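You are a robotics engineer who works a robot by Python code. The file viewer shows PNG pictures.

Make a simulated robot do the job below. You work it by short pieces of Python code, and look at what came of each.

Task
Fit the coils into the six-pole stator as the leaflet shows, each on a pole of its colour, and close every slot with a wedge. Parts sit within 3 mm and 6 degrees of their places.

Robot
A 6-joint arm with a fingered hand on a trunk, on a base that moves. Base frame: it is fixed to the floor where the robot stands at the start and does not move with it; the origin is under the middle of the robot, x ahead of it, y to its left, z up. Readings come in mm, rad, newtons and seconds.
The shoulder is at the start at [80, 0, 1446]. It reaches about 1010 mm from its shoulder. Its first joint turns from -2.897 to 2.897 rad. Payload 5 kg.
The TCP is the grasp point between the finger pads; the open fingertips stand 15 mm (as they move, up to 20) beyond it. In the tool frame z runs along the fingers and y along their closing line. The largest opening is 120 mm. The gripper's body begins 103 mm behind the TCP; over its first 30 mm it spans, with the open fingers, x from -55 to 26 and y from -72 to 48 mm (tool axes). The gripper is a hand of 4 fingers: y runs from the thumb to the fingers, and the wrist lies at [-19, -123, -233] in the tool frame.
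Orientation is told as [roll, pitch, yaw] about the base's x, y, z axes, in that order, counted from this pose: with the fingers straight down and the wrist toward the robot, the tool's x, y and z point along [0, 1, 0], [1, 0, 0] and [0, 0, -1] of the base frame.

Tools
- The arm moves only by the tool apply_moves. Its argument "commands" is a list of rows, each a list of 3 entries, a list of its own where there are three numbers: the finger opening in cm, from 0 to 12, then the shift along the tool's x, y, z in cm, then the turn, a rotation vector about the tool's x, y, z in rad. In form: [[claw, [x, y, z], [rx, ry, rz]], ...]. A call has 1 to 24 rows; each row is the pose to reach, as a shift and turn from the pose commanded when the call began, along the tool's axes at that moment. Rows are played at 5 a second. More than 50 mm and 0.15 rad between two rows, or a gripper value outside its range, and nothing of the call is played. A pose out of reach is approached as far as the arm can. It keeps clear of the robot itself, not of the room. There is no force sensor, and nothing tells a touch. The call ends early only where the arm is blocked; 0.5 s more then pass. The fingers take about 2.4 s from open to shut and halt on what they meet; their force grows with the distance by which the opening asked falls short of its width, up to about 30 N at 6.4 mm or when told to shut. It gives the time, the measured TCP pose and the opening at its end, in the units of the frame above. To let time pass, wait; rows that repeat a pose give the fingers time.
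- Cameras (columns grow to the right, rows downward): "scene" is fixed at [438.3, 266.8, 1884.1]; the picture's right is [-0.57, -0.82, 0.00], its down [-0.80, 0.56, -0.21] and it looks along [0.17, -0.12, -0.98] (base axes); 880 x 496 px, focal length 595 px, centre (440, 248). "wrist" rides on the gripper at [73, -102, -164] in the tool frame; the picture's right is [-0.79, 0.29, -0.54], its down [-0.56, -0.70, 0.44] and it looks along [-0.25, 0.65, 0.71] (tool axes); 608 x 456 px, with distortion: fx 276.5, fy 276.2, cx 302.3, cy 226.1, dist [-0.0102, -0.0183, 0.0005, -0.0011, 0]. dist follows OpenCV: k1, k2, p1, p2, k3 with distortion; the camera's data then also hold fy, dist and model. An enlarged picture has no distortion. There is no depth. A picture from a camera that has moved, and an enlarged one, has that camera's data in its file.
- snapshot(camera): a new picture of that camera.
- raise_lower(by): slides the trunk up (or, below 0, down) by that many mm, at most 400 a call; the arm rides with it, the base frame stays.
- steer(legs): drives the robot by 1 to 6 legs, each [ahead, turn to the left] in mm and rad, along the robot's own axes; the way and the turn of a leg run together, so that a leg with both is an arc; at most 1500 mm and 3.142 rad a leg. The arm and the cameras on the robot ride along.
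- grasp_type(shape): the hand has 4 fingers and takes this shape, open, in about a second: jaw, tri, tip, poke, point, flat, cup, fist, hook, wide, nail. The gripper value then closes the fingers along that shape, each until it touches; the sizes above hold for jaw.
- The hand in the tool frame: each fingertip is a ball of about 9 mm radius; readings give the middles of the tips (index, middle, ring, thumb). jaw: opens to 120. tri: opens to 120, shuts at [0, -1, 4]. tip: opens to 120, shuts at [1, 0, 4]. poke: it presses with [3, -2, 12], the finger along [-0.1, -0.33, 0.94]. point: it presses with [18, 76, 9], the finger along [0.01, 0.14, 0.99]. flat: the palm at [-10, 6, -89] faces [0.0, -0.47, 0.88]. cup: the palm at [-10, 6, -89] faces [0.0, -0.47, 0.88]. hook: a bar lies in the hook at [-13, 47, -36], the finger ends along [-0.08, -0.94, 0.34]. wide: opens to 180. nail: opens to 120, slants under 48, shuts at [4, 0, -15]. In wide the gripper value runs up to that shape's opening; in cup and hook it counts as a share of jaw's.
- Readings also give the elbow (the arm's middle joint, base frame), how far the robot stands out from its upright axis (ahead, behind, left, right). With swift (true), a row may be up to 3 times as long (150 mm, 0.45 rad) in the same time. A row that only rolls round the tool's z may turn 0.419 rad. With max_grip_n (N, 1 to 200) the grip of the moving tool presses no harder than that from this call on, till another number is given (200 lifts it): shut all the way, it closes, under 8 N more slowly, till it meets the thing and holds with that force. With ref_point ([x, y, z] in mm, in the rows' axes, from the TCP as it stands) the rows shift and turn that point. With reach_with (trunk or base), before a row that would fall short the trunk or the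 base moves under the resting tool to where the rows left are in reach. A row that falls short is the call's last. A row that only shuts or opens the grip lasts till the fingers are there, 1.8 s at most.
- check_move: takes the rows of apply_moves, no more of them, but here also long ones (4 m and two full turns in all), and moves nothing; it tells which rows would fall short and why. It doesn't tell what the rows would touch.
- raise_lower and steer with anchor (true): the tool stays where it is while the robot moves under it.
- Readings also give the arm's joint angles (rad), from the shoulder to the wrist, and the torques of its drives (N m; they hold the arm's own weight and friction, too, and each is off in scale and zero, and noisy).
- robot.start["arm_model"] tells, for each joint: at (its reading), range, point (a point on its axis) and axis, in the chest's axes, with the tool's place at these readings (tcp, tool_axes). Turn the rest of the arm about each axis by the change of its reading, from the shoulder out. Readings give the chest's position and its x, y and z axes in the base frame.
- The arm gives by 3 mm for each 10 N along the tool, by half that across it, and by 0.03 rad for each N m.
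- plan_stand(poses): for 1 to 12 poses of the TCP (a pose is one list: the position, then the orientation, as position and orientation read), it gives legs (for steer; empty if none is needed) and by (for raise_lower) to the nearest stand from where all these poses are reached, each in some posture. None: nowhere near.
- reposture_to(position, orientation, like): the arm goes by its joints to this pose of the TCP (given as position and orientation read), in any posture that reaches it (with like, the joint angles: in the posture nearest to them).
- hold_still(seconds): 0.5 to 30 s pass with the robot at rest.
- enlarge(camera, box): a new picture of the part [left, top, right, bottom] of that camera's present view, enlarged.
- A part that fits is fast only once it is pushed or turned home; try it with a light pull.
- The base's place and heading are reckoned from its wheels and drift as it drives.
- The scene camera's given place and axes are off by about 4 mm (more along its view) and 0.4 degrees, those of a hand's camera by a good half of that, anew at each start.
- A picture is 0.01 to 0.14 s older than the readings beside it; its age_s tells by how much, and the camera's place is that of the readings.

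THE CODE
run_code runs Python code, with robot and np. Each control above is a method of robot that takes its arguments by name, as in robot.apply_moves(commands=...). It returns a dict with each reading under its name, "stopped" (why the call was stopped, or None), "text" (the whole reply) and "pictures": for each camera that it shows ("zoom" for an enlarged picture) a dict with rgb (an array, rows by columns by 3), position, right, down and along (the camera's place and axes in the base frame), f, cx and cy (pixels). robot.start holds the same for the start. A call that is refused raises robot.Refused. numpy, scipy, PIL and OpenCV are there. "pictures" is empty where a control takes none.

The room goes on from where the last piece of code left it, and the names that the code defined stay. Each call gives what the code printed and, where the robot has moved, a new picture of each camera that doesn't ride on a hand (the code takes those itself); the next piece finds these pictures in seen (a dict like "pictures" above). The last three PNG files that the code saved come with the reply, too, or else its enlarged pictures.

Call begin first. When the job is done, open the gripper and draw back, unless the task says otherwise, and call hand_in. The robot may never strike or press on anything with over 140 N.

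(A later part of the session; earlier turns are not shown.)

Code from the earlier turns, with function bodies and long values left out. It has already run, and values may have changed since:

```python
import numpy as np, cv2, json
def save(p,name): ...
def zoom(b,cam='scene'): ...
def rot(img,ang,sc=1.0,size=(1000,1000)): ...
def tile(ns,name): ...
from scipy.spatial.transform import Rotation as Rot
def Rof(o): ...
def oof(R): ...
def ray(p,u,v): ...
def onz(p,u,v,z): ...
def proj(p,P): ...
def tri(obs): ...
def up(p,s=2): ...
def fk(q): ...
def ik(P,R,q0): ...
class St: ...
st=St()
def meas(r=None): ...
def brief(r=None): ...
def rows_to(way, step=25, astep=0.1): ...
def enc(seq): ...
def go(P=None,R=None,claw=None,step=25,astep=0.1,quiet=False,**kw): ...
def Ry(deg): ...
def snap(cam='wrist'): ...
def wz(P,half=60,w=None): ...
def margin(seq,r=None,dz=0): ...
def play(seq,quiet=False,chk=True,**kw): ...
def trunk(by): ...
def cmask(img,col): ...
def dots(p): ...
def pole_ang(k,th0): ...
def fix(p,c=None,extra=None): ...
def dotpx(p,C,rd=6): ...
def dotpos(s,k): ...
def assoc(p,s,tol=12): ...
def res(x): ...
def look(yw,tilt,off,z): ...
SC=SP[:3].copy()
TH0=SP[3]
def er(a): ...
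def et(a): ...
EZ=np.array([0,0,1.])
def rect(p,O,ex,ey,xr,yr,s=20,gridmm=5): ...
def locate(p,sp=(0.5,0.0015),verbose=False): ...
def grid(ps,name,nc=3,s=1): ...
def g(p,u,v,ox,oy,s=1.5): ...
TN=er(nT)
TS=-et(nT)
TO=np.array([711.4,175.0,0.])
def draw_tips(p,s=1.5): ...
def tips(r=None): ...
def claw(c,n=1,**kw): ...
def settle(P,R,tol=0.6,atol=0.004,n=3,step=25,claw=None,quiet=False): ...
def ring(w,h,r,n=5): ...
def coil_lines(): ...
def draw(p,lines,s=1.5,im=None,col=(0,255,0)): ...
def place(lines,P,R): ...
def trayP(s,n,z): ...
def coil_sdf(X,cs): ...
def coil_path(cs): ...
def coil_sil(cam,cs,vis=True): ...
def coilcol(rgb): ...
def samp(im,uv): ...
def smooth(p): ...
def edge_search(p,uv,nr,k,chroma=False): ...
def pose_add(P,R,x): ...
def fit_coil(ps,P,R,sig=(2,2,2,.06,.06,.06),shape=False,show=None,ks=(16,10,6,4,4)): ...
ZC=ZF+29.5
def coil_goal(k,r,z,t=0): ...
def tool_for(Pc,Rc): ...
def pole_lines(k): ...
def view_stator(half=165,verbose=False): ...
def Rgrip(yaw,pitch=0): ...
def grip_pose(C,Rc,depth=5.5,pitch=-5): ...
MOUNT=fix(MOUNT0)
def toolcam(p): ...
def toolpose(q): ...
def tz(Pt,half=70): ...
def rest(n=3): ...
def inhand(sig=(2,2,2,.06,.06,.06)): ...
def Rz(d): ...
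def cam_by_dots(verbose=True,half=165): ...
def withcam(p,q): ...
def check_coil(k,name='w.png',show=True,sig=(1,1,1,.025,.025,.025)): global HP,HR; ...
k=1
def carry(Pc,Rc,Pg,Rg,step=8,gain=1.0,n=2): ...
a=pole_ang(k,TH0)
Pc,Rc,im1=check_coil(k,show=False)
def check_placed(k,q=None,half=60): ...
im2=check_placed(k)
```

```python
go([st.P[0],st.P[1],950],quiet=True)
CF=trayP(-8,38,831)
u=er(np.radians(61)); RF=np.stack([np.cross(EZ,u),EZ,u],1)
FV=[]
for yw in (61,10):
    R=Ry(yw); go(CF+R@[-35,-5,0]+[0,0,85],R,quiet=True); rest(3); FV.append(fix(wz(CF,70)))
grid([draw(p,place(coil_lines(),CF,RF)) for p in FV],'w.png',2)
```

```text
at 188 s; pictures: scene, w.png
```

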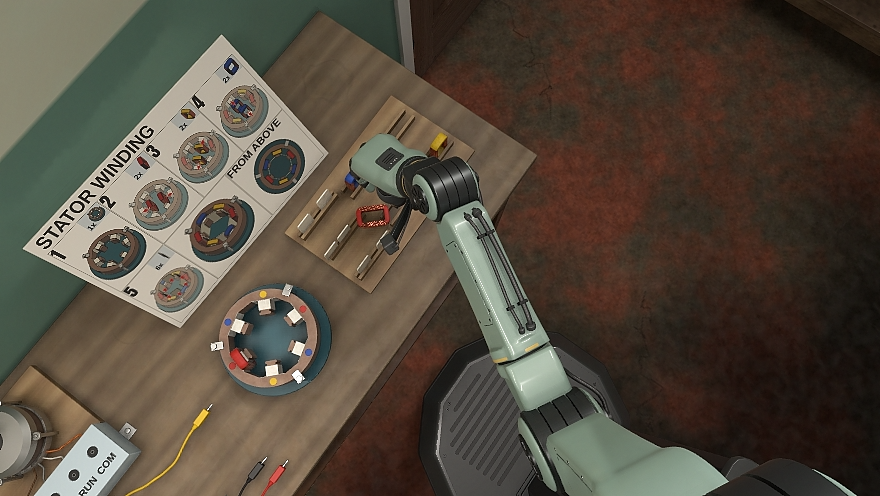

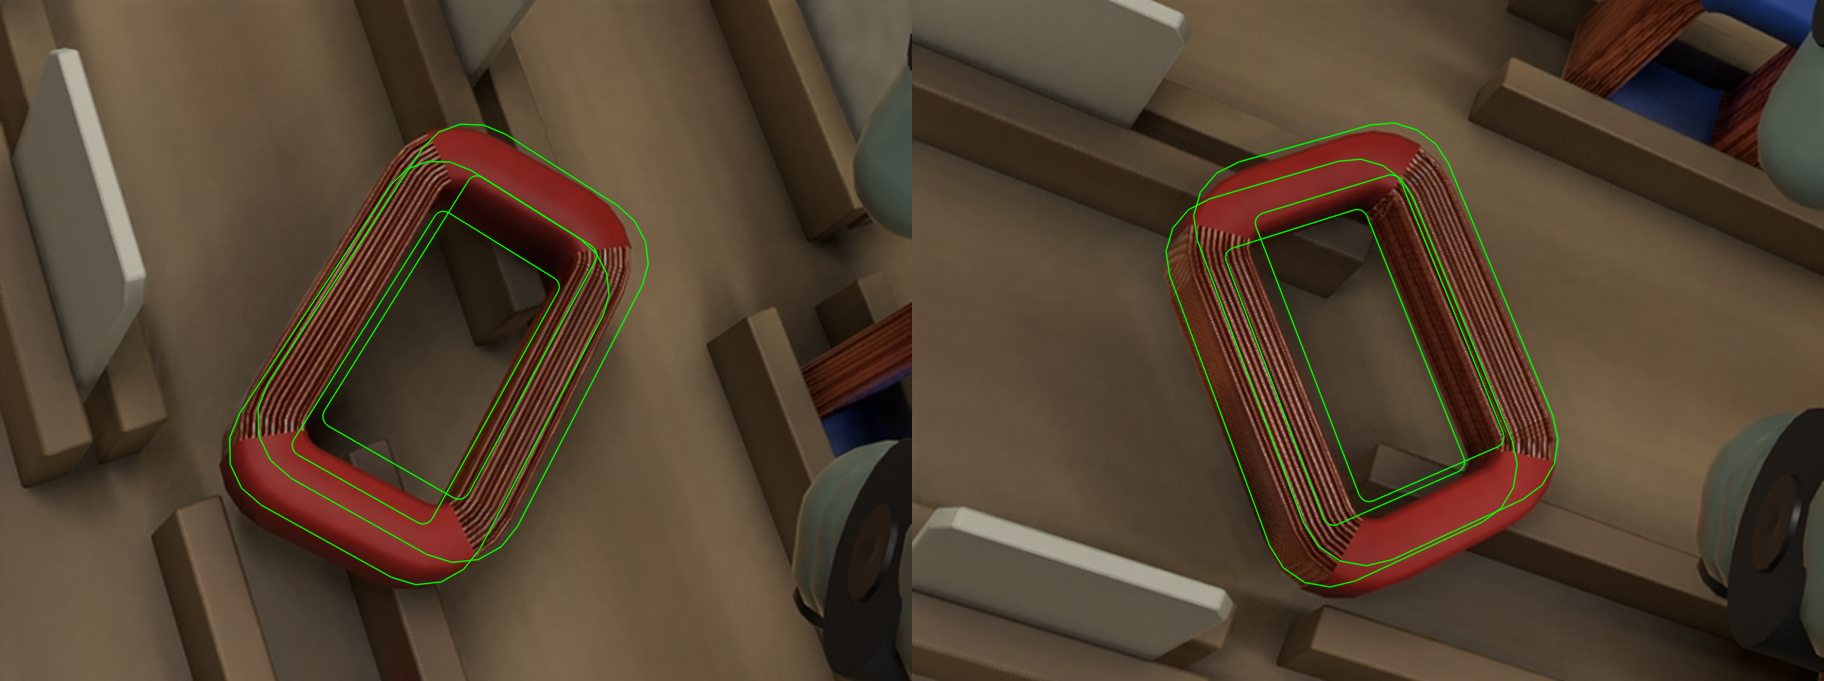

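```python
CF2,RF2,ims=fit_coil(FV,CF,RF,sig=(3,1,3,.02,.1,.02),ks=(20,12,8,5,4)); grid(ims,'w.png',2)
print(CF2,RF2.round(3),np.degrees(np.arctan2(RF2[1,2],RF2[0,2])), 'tray s,n',(CF2-TO)@TS,(CF2-TO)@TN)
for yw in (151,-29):
  for tl in (-50,-45,-30,0,30,45,50):
    R=Ry(yw)@Rot.from_rotvec([0,np.radians(tl),0]).as_matrix()
    m,e,q=margin(rows_to([(CF2+[0,0,60],R,None),(CF2,R,None)],60,.3))
    C=np.array(st.r['chest position']);A=np.array(st.r['chest axes']).T; pts=fk(q)[2]
    print(yw,tl,round(m,2),round(e,1),q.round(2),'elbow',(A@pts[3]+C).round(),'wrist',(A@pts[5]+C).round(),'cam',(CF2+R@MOUNT['position']).round())
```

```text
coil fit: shift [ 1.37  1.56 -2.01] turn deg [-1.4  1.4 -2.9] sd [0.05 0.17 0.07] [0.2 0.2 0.2] pts [142, 155] rms 0.89
[742.20299098 194.41765926 832.56015104] [[-0.885 -0.056  0.463]
 [ 0.464  0.003  0.886]
 [-0.051  0.998  0.023]] 62.40257226185563 tray s,n -7.711387728978195 35.58657392446539
151 -50 -0.55 21.1 [ 0.69  0.69  0.    0.21  0.77 -1.56 -3.55] elbow [ 518.   87. 1260.] wrist [ 745.    2. 1019.] cam [746.  -2. 881.]
151 -45 -0.48 16.2 [ 0.66  0.71  0.    0.21  0.72 -1.56 -3.48] elbow [ 524.   92. 1264.] wrist [ 757.   12. 1027.] cam [748.   2. 896.]
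151 -30 -0.24 7.6 [ 0.58  0.75  0.    0.21  0.57 -1.54 -3.25] elbow [ 543.  113. 1277.] wrist [ 792.   51. 1051.] cam [759.  21. 936.]
151 0 0.17 18.6 [ 0.39  0.8   0.    0.21  0.26 -1.53 -2.77] elbow [ 565.  169. 1294.] wrist [ 833.  154. 1081.] cam [793.  83. 994.]
151 30 0.17 60.9 [ 0.24  0.81  0.    0.21  0.01 -1.59 -2.4 ] elbow [ 566.  218. 1296.] wrist [ 834.  243. 1085.] cam [ 837.  163. 1009.]
151 45 0.17 89.2 [ 0.18  0.8   0.    0.21 -0.09 -1.63 -2.26] elbow [ 562.  236. 1294.] wrist [ 827.  276. 1081.] cam [859. 202. 998.]
151 50 0.17 99.3 [ 0.17  0.8   0.    0.21 -0.12 -1.65 -2.22] elbow [ 561.  241. 1293.] wrist [ 824.  285. 1079.] cam [866. 214. 992.]
-29 -50 0.17 1.9 [-0.09  0.66  0.    0.21 -1.06 -1.33  1.16] elbow [ 500.  302. 1249.] wrist [713. 398. 999.] cam [739. 391. 881.]
-29 -45 0.48 0.0 [-0.07  0.47  0.    0.61 -0.99 -1.38  1.  ] elbow [ 448.  274. 1204.] wrist [ 708.  386. 1011.] cam [736. 387. 896.]
-29 -30 0.57 0.0 [-0.    0.26  0.    1.06 -0.84 -1.3   0.89] elbow [ 381.  235. 1165.] wrist [ 683.  341. 1044.] cam [726. 368. 936.]
-29 0 0.87 0.0 [ 0.2   0.03  0.    1.43 -0.45 -0.96  0.8 ] elbow [ 295.  194. 1142.] wrist [ 625.  237. 1066.] cam [691. 305. 994.]
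-29 30 0.89 0.0 [ 0.49 -0.08  0.    1.42  0.31 -0.57  0.34] elbow [ 251.  187. 1139.] wrist [ 570.  137. 1025.] cam [ 647.  226. 1009.]
-29 45 0.9 0.0 [ 0.62 -0.07  0.    1.28  0.99 -0.53 -0.21] elbow [ 256.  184. 1139.] wrist [548.  98. 984.] cam [625. 187. 998.]
-29 50 0.91 0.0 [ 0.66 -0.05  0.    1.21  1.21 -0.56 -0.39] elbow [ 262.  182. 1140.] wrist [542.  87. 967.] cam [619. 175. 992.]
at 188 s; pictures: w.png
```

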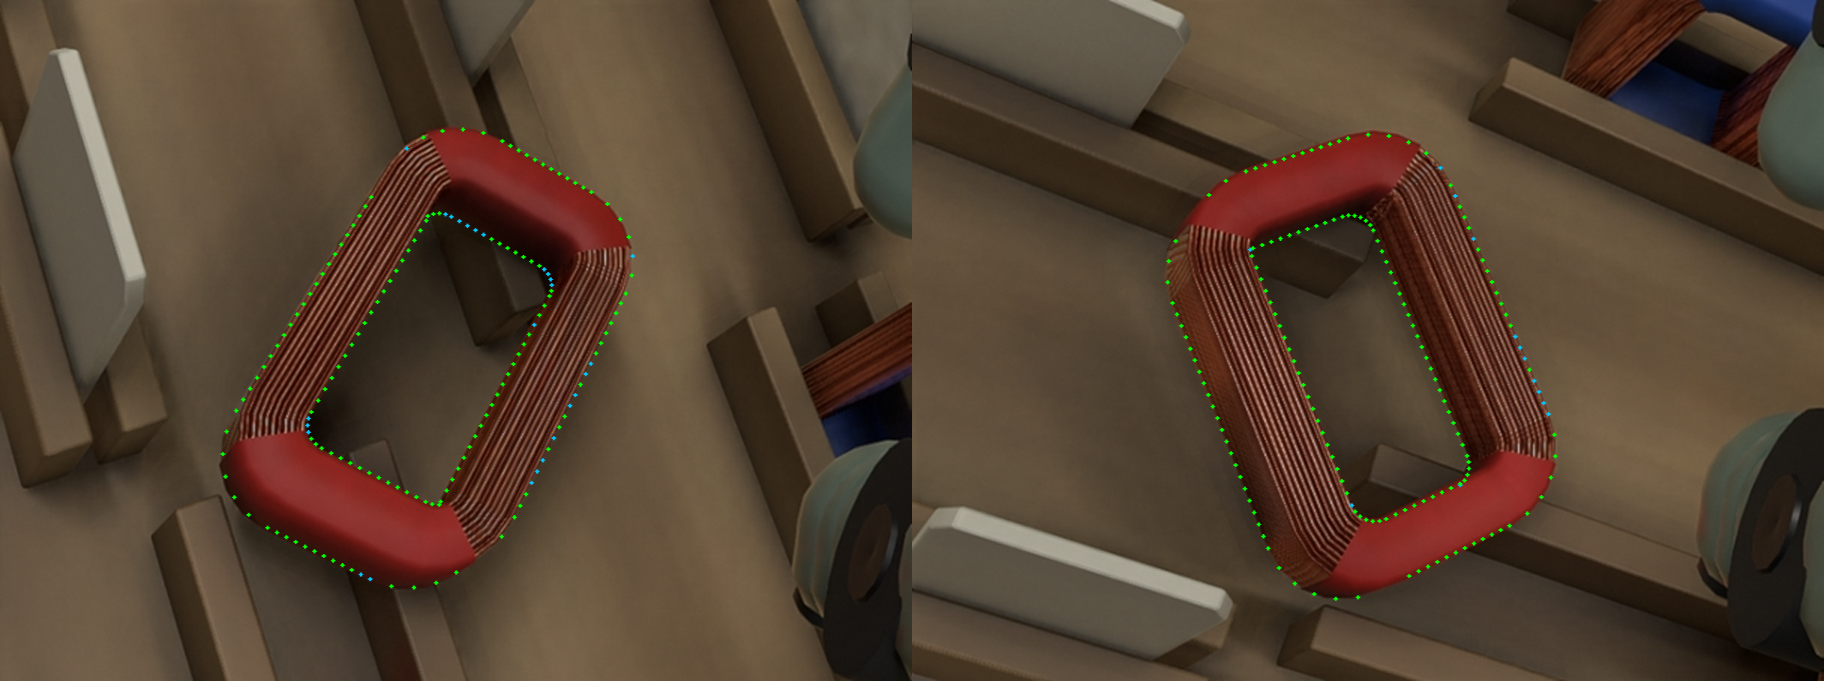

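```python
uF=RF2[:,2]; yawF=np.degrees(np.arctan2(uF[1],uF[0]))-90
R=Rgrip(yawF,-4); G=CF2+8*uF; P=G-R@[0.5,0,3.7]
go(P+[0,0,110],R,quiet=True)
st.r=robot.grasp_type(shape='tip'); st.claw=12
claw(4.8,8)
go(P+[0,0,45],R,step=15,quiet=True); rest(2)
def over(p,C,Rc): 
    im=draw_tips(p); return draw(p,place(coil_lines(),C,Rc),im=im)
p=tz([0,0,25],90); im1=over(p,CF2,RF2)
go(P+[0,0,20],R,step=8,quiet=True); rest(2); brief()
p=tz([0,0,15],90); im2=over(p,CF2,RF2)
grid([im1,im2],'w.png',2)
a2=zoom([375-73,205-41,375+73,205+41]); grid([a2],'b.png',1,1.5)
```

```text
open 47.2 gap 48.8 [[-0.6, 33.2, 5.4], [-12.4, -3.8, -56.1], [-0.7, -33.6, 3.6]] t 194.5
t 198.1 pos [747.7, 201.9, 856.6] ori [0.004, -0.072, -0.481] open 47.2 err [2.3 0.7 0.2] [ 0.0025 -0.0038  0.0009] stopped None
at 198 s; pictures: scene, w.png, b.png
```

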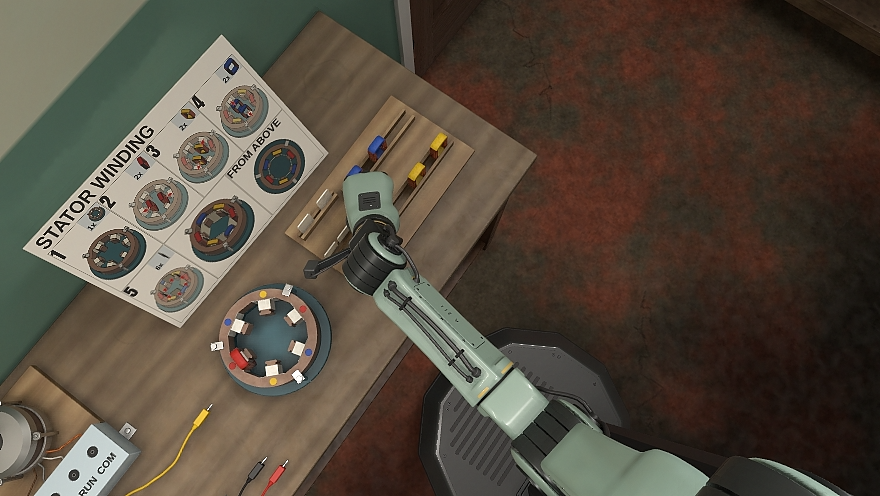

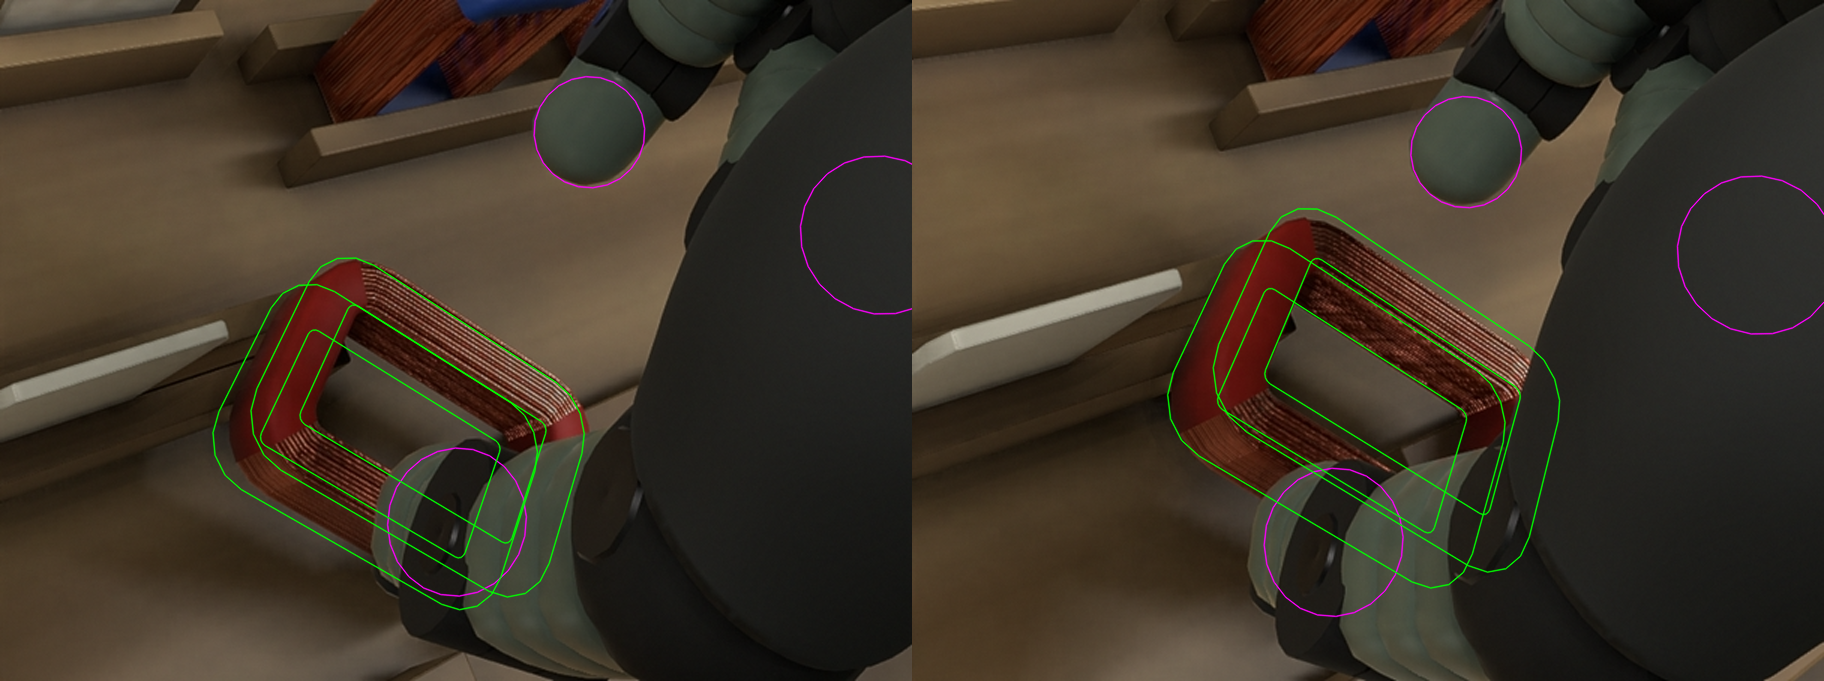

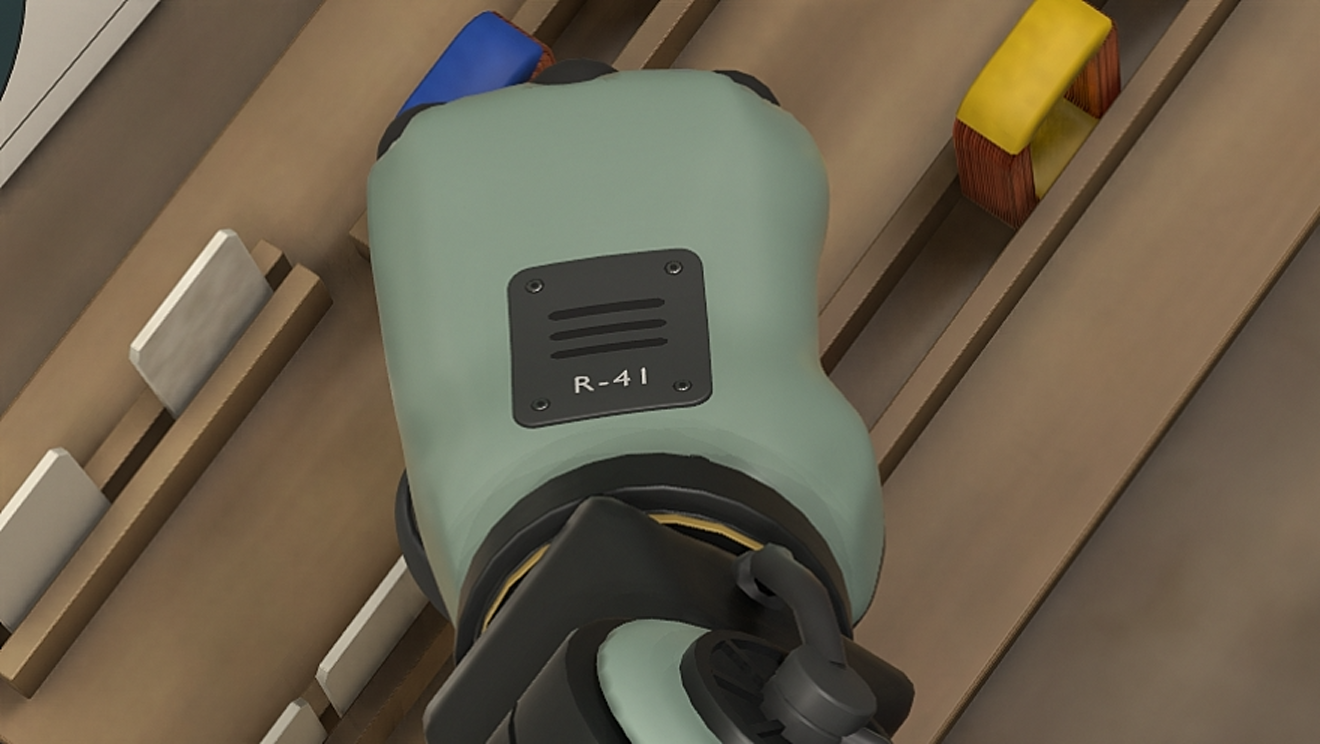

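```python
go(P+[-1.5,-0.3,0],R,step=5,quiet=True); rest(2); brief()
im1=over(tz([0,0,5],90),CF2,RF2)
claw(0.0,6,max_grip_n=10); claw(0.0,3)
p=tz([0,0,5],90); Pg,Rg=toolpose(p); HP=Rg.T@(CF2-Pg); HR=Rg.T@RF2
im2=over(p,CF2,RF2)
go(st.P+[0,0,10],step=3,quiet=True); rest(3); tips()
p=tz([0,0,5],90); hp,hr,i3=fit_coil([toolcam(p)],HP,HR,sig=(2,2,2,.2,.06,.06))
grid([im1,im2,i3[0]],'w.png',2); print(HP,hp)
```

```text
t 200.1 pos [744.3, 200.9, 836.9] ori [0.005, -0.073, -0.478] open 47.2 err [0.4 0.  0.5] [ 0.003  -0.0051  0.004 ] stopped None
open 35.6 gap 35.0 [[-0.1, 25.9, 4.7], [-11.5, -3.4, -68.5], [-0.7, -27.1, 2.7]] t 202.4
open 35.6 gap 35.0 [[-0.1, 25.9, 4.7], [-12.1, -1.6, -69.4], [-0.7, -27.1, 2.7]] t 203.1
open 35.4 gap 35.0 [[-0.1, 25.9, 4.7], [-12.1, -1.6, -69.4], [-0.7, -27.1, 2.7]] t 204.9
coil fit: shift [-1.38 -1.28 -0.88] turn deg [-5.   1.1 -1. ] sd [0.58 0.9  0.28] [0.7 0.5 0.4] pts [80] rms 0.53
[-7.44879473 -0.38345286  4.69141016] [-8.31616073  0.95846921  6.01980182]
at 205 s; pictures: scene, w.png
```

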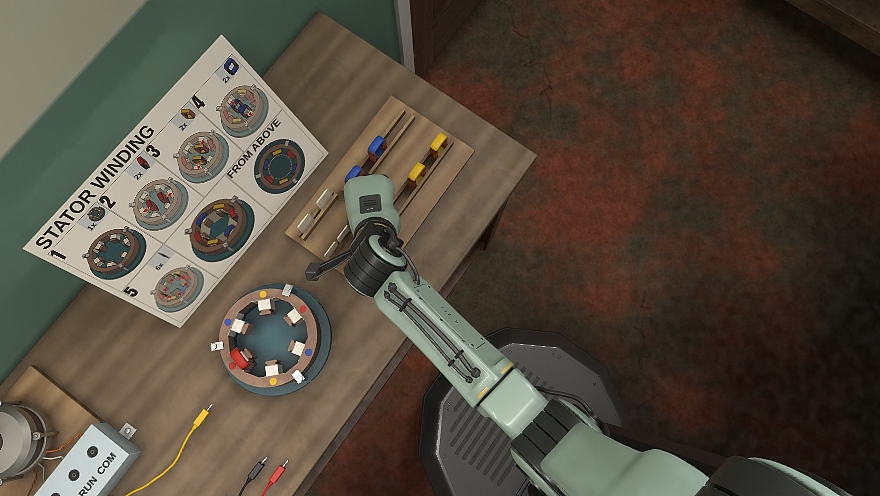

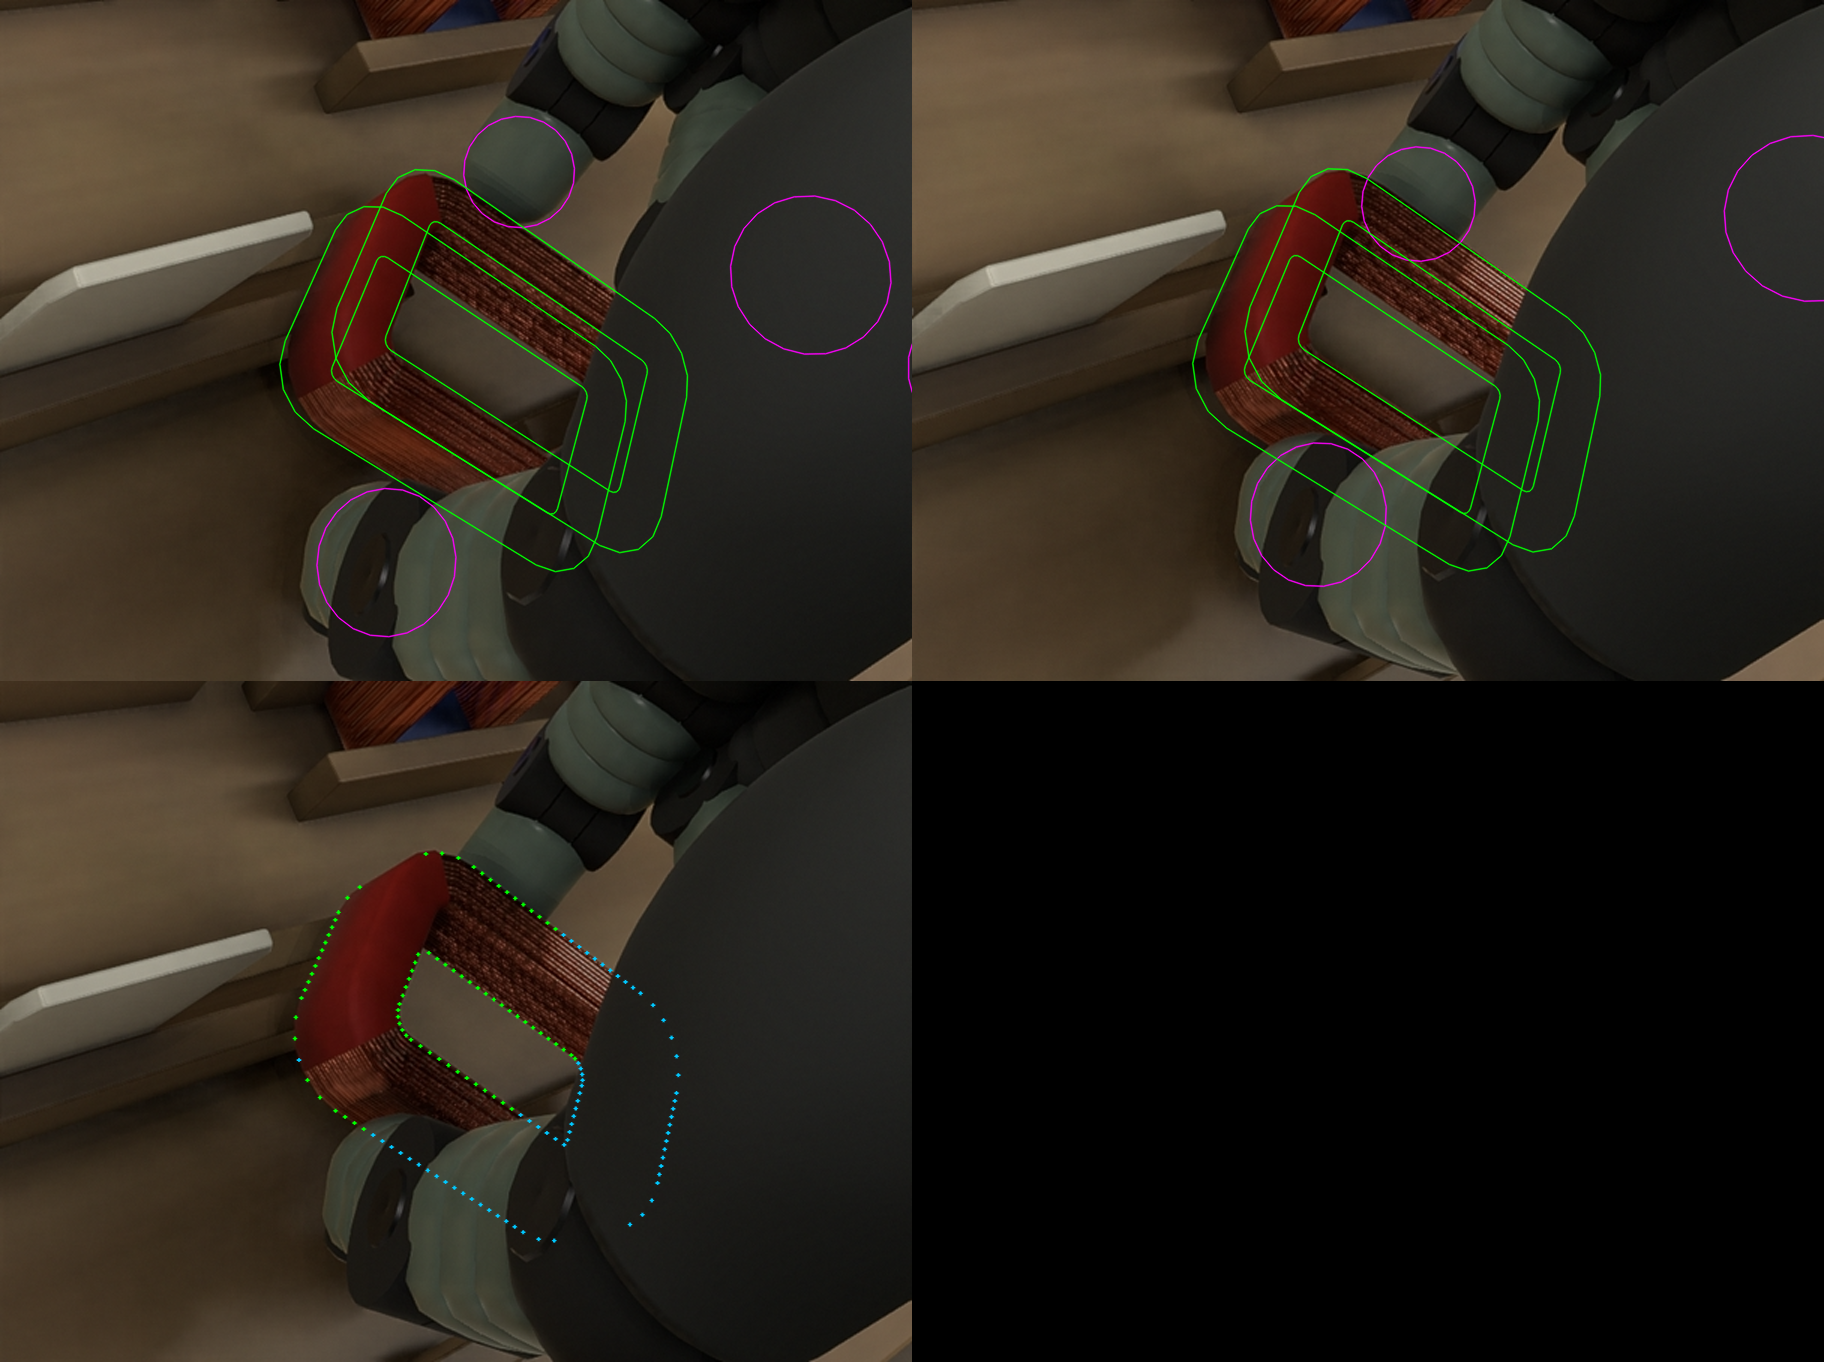

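```python
def held(sig=(2,2,2,.25,.06,.06),at=[0,0,8],half=90):
    global HP,HR
    p=tz(at,half); hp,hr,im=fit_coil([toolcam(p)],HP,HR,sig=sig,ks=(24,16,10,6,4,4)); HP,HR=hp,hr
    Pm,Rm=toolpose(p); Rc=Rm@hr; Pc=Pm+Rm@hp
    print('t',st.r['t'],'long axis elevation %.1f'%np.degrees(np.arcsin(Rc[2,2])),'centre',Pc.round(1),'pinch in coil',(hr.T@(np.array([0,0,3.7])-hp)).round(1),'open',st.r['opening'])
    st.Pc,st.Rc=Pc,Rc
    return im[0]
HP,HR=hp,hr
go(st.P+[0,0,10],step=4,quiet=True); ims=[held()]
for i in range(3):
    rest(10); ims.append(held())
grid(ims,'w.png',2)
```

```text
coil fit: shift [-0.66 -1.04 -0.5 ] turn deg [-0.1 -0.1 -0.3] sd [0.49 0.77 0.31] [0.6 0.5 0.4] pts [83] rms 0.39
t 206.0 long axis elevation 6.4 centre [742.1 191.  851.6] pinch in coil [1.5 2.4 9. ] open 35.4
coil fit: shift [-0.81 -0.47 -0.59] turn deg [-0.1  0.8  0.4] sd [0.49 0.78 0.32] [0.6 0.5 0.4] pts [84] rms 0.46
t 208.0 long axis elevation 6.4 centre [742.7 190.1 850.7] pinch in coil [2.2 2.9 9.7] open 35.5
coil fit: shift [-0.13 -0.21 -0.08] turn deg [-0.1  0.1 -0.1] sd [0.5  0.78 0.33] [0.6 0.5 0.4] pts [84] rms 0.45
t 210.1 long axis elevation 6.5 centre [742.8 190.  850.5] pinch in coil [2.3 3.1 9.7] open 35.5
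coil fit: shift [0.92 0.11 0.72] turn deg [-0.2 -0.5 -0.9] sd [0.48 0.75 0.32] [0.6 0.5 0.4] pts [83] rms 0.42
t 212.2 long axis elevation 6.7 centre [742.3 191.1 850.6] pinch in coil [1.5 3.  9. ] open 35.7
at 212 s; pictures: scene, w.png
```

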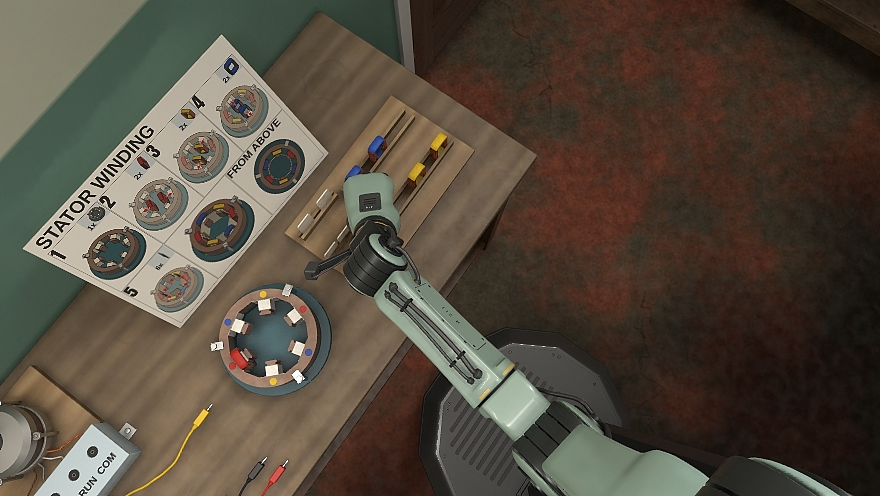

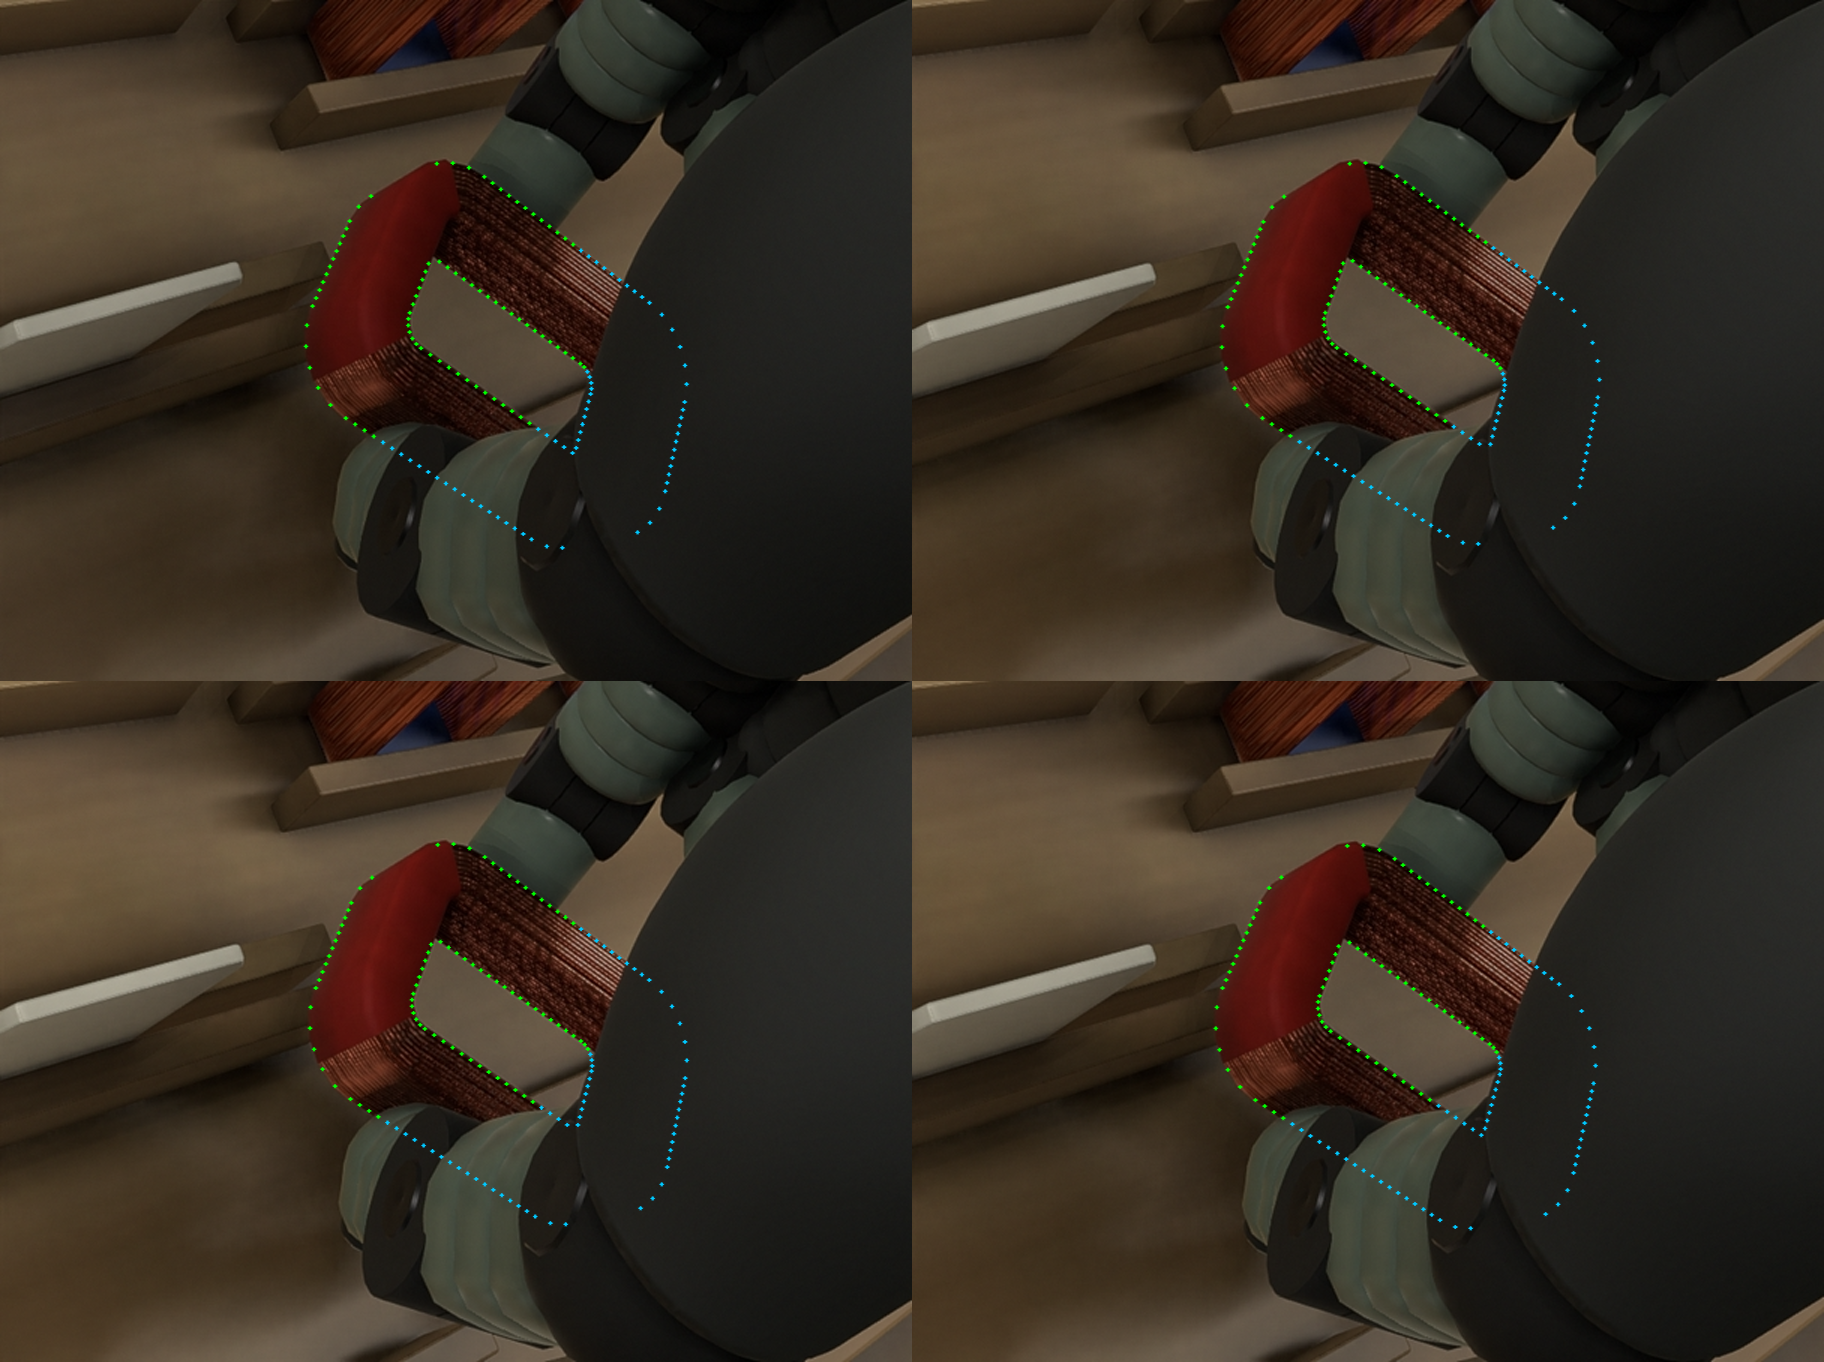

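```python
go(st.P+[0,0,35],step=10,quiet=True); rest(1); held()
uG=-TS; RG_=np.stack([np.cross(EZ,uG),EZ,uG],1); CG=trayP(36,14.2,831.3)
print(np.degrees(Rot.from_matrix(RG_@st.Rc.T).as_rotvec()))
D=RG_@st.Rc.T
go(CG+[0,0,45]+D@(st.P-st.Pc),D@st.R,step=12,astep=.06,quiet=True); rest(2); held()
carry(st.Pc,st.Rc,CG+[0,0,8],RG_); im1=held()
grid([im1],'w.png',1); print(CG)
for tl in (-45,-50,-55):
    R=Ry(20)@Rot.from_rotvec([0,np.radians(tl),0]).as_matrix()
    R2=Ry(20)@Rot.from_rotvec([0,np.radians(tl+90),0]).as_matrix()
    m,e,q=margin(rows_to([(CG+12*uG,R,None),(trayP(60,-85,890),R,None),(trayP(60,-85,890),R2,None),(trayP(60,-85,845),R2,None)],60,.2)); print(tl,round(m,2),round(e,2),q.round(2))
```

```text
coil fit: shift [-0.2  -0.37 -0.16] turn deg [-0.3 -0.  -0.2] sd [0.46 0.75 0.31] [0.6 0.5 0.4] pts [83] rms 0.35
t 213.6 long axis elevation 7.1 centre [742.5 193.3 884.3] pinch in coil [1.7 3.3 9.2] open 35.7
[-6.97982432  5.5272811  46.25697276]
coil fit: shift [0.12 0.42 0.24] turn deg [-0.1 -0.2  0.6] sd [0.63 1.03 0.42] [0.7 0.5 0.4] pts [79] rms 0.48
t 217.3 long axis elevation 0.1 centre [738.3 145.  876.3] pinch in coil [1.6 2.8 9. ] open 35.2
coil fit: shift [0.78 0.95 0.55] turn deg [-0.4  0.1 -0.5] sd [0.66 0.88 0.4 ] [0.7 0.6 0.9] pts [60] rms 0.41
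t 219.1 long axis elevation 0.2 centre [737.3 145.9 840. ] pinch in coil [0.8 1.8 8.4] open 35.2
[737.05636037 146.02775169 831.3       ]
-45 0.39 0.0 [ 1.05  0.36  0.    0.76  0.93 -1.51 -1.05]
-50 0.41 0.0 [ 1.04  0.28  0.    0.93  0.89 -1.49 -1.02]
-55 0.44 0.0 [ 1.02  0.22  0.    1.06  0.86 -1.47 -1.01]
at 219 s; pictures: scene, w.png
```

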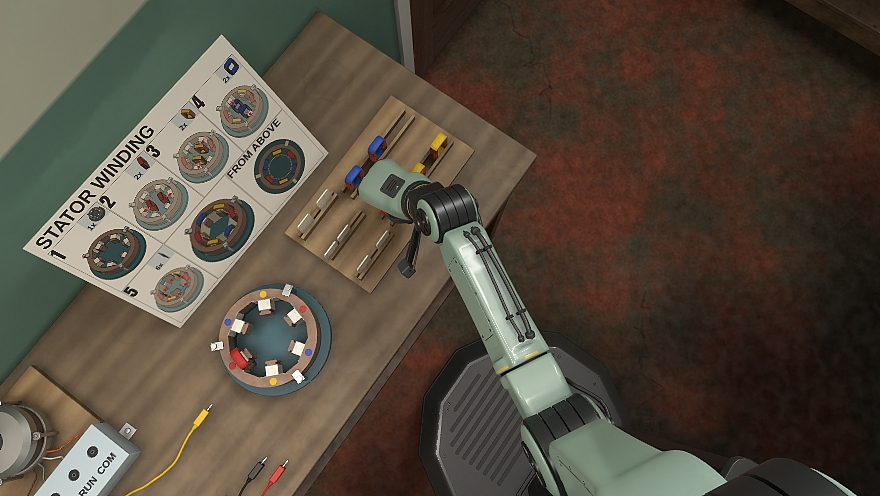

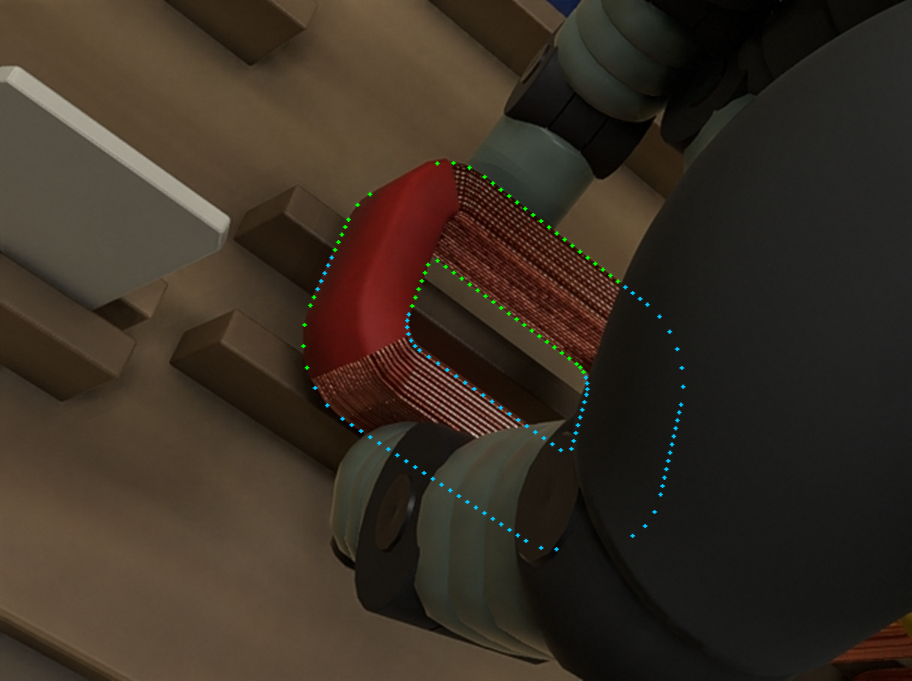

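```python
go(st.P+[0,0,-8.5],step=2.5,quiet=True); rest(2); held()
claw(5.0,6)
go(st.P+[0,0,40],step=8,quiet=True); rest(2)
p=tz([0,0,40],90); CG2,RG2,ims=fit_coil([p],CG,RG_,sig=(3,.7,3,.02,.06,.02),ks=(20,12,8,5,4)); print(CG2)
uG2=RG2[:,2]; yawG=np.degrees(np.arctan2(uG2[1],uG2[0]))-90; print(yawG)
def Rlean(yaw,tl): return Ry(yaw)@Rot.from_rotvec([0,np.radians(tl),0]).as_matrix()@Rot.from_rotvec([np.radians(-1.5),0,0]).as_matrix()
R=Rlean(yawG,-48); G=CG2+10*uG2; P=G-R@[0,-0.3,3.7]
go(P+[0,0,45],R,astep=.07,quiet=True); rest(2); brief()
p=tz([0,0,15],110); grid([ims[0],over(p,CG2,RG2)],'w.png',2)
```

```text
coil fit: shift [-0.09  0.14 -0.25] turn deg [-0.   0.1  0.4] sd [0.68 0.93 0.44] [1.  0.8 0.9] pts [45] rms 0.37
t 220.8 long axis elevation 0.3 centre [736.6 146.6 832.4] pinch in coil [0.9 1.7 8.7] open 33.2
open 50.6 gap 53.3 [[0.3, 34.8, 5.8], [-11.6, -3.9, -56.1], [-0.4, -36.5, 4.0]] t 223.2
coil fit: shift [1.02 0.48 1.09] turn deg [-0.5 -0.8  0.1] sd [0.29 0.56 0.25] [0.5 0.5 0.4] pts [79] rms 0.63
[735.72740188 146.70540588 831.78279098]
19.227034975635917
t 228.2 pos [734.6, 158.9, 880.7] ori [-0.836, -0.025, 0.358] open 50.6 err [2.9 0.1 1.3] [ 0.0044 -0.0063  0.003 ] stopped None
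at 228 s; pictures: scene, w.png
```

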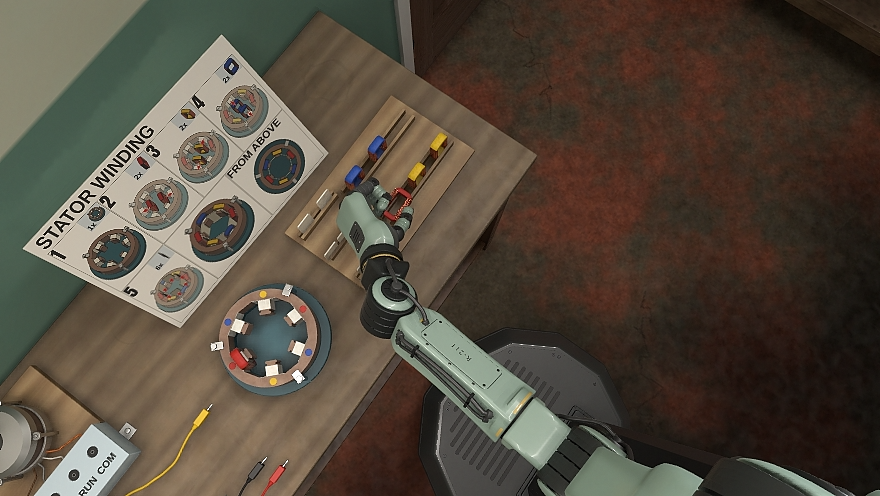

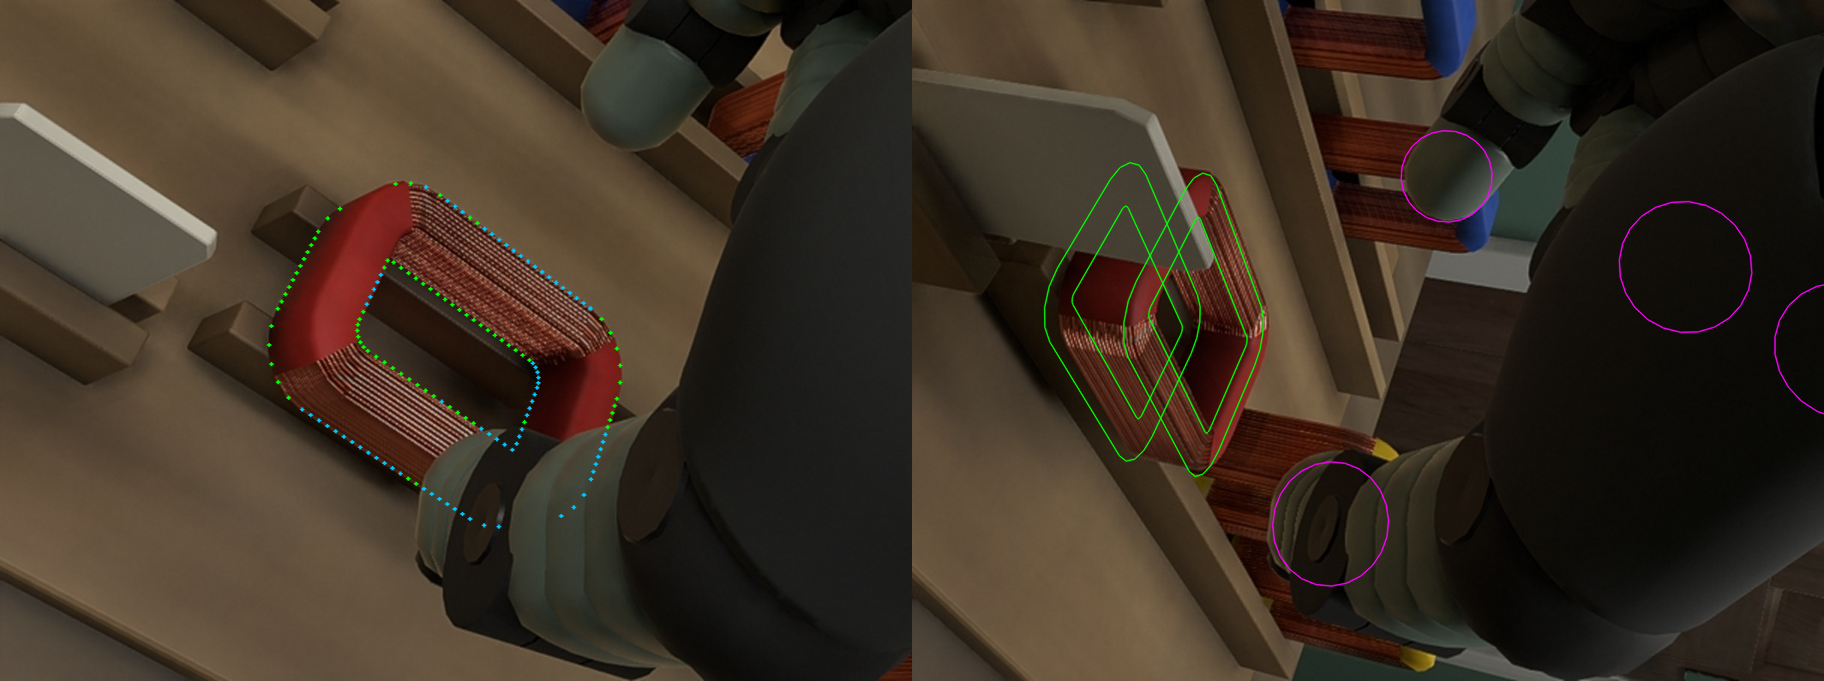

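```python
off=meas()[0]-st.P
go(P+[0,0,15]-0.6*off,R,step=6,quiet=True); rest(2); brief()
im1=over(tz([0,0,5],120),CG2,RG2)
off=meas()[0]-st.P
go(P-0.7*off,R,step=4,quiet=True); rest(2); brief(); print('target',P)
p=tz([0,0,5],120); im2=over(p,CG2,RG2); print(toolpose(p)[0])
grid([im1,im2],'w.png',2)
a2=zoom([375-73,222-41,375+73,222+41]); grid([a2],'b.png',1,1.5)
```

```text
t 230.3 pos [730.7, 159.0, 849.5] ori [-0.836, -0.025, 0.358] open 50.6 err [0.7 0.2 0.9] [ 0.0044 -0.0063  0.003 ] stopped None
t 231.9 pos [732.0, 159.5, 834.9] ori [-0.836, -0.025, 0.358] open 50.6 err [0.8 0.9 1.2] [ 0.0044 -0.0063  0.003 ] stopped None
target [731.7190437  158.81494404 834.35752849]
[732.74880249 160.18835174 835.35483803]
at 232 s; pictures: scene, w.png, b.png
```

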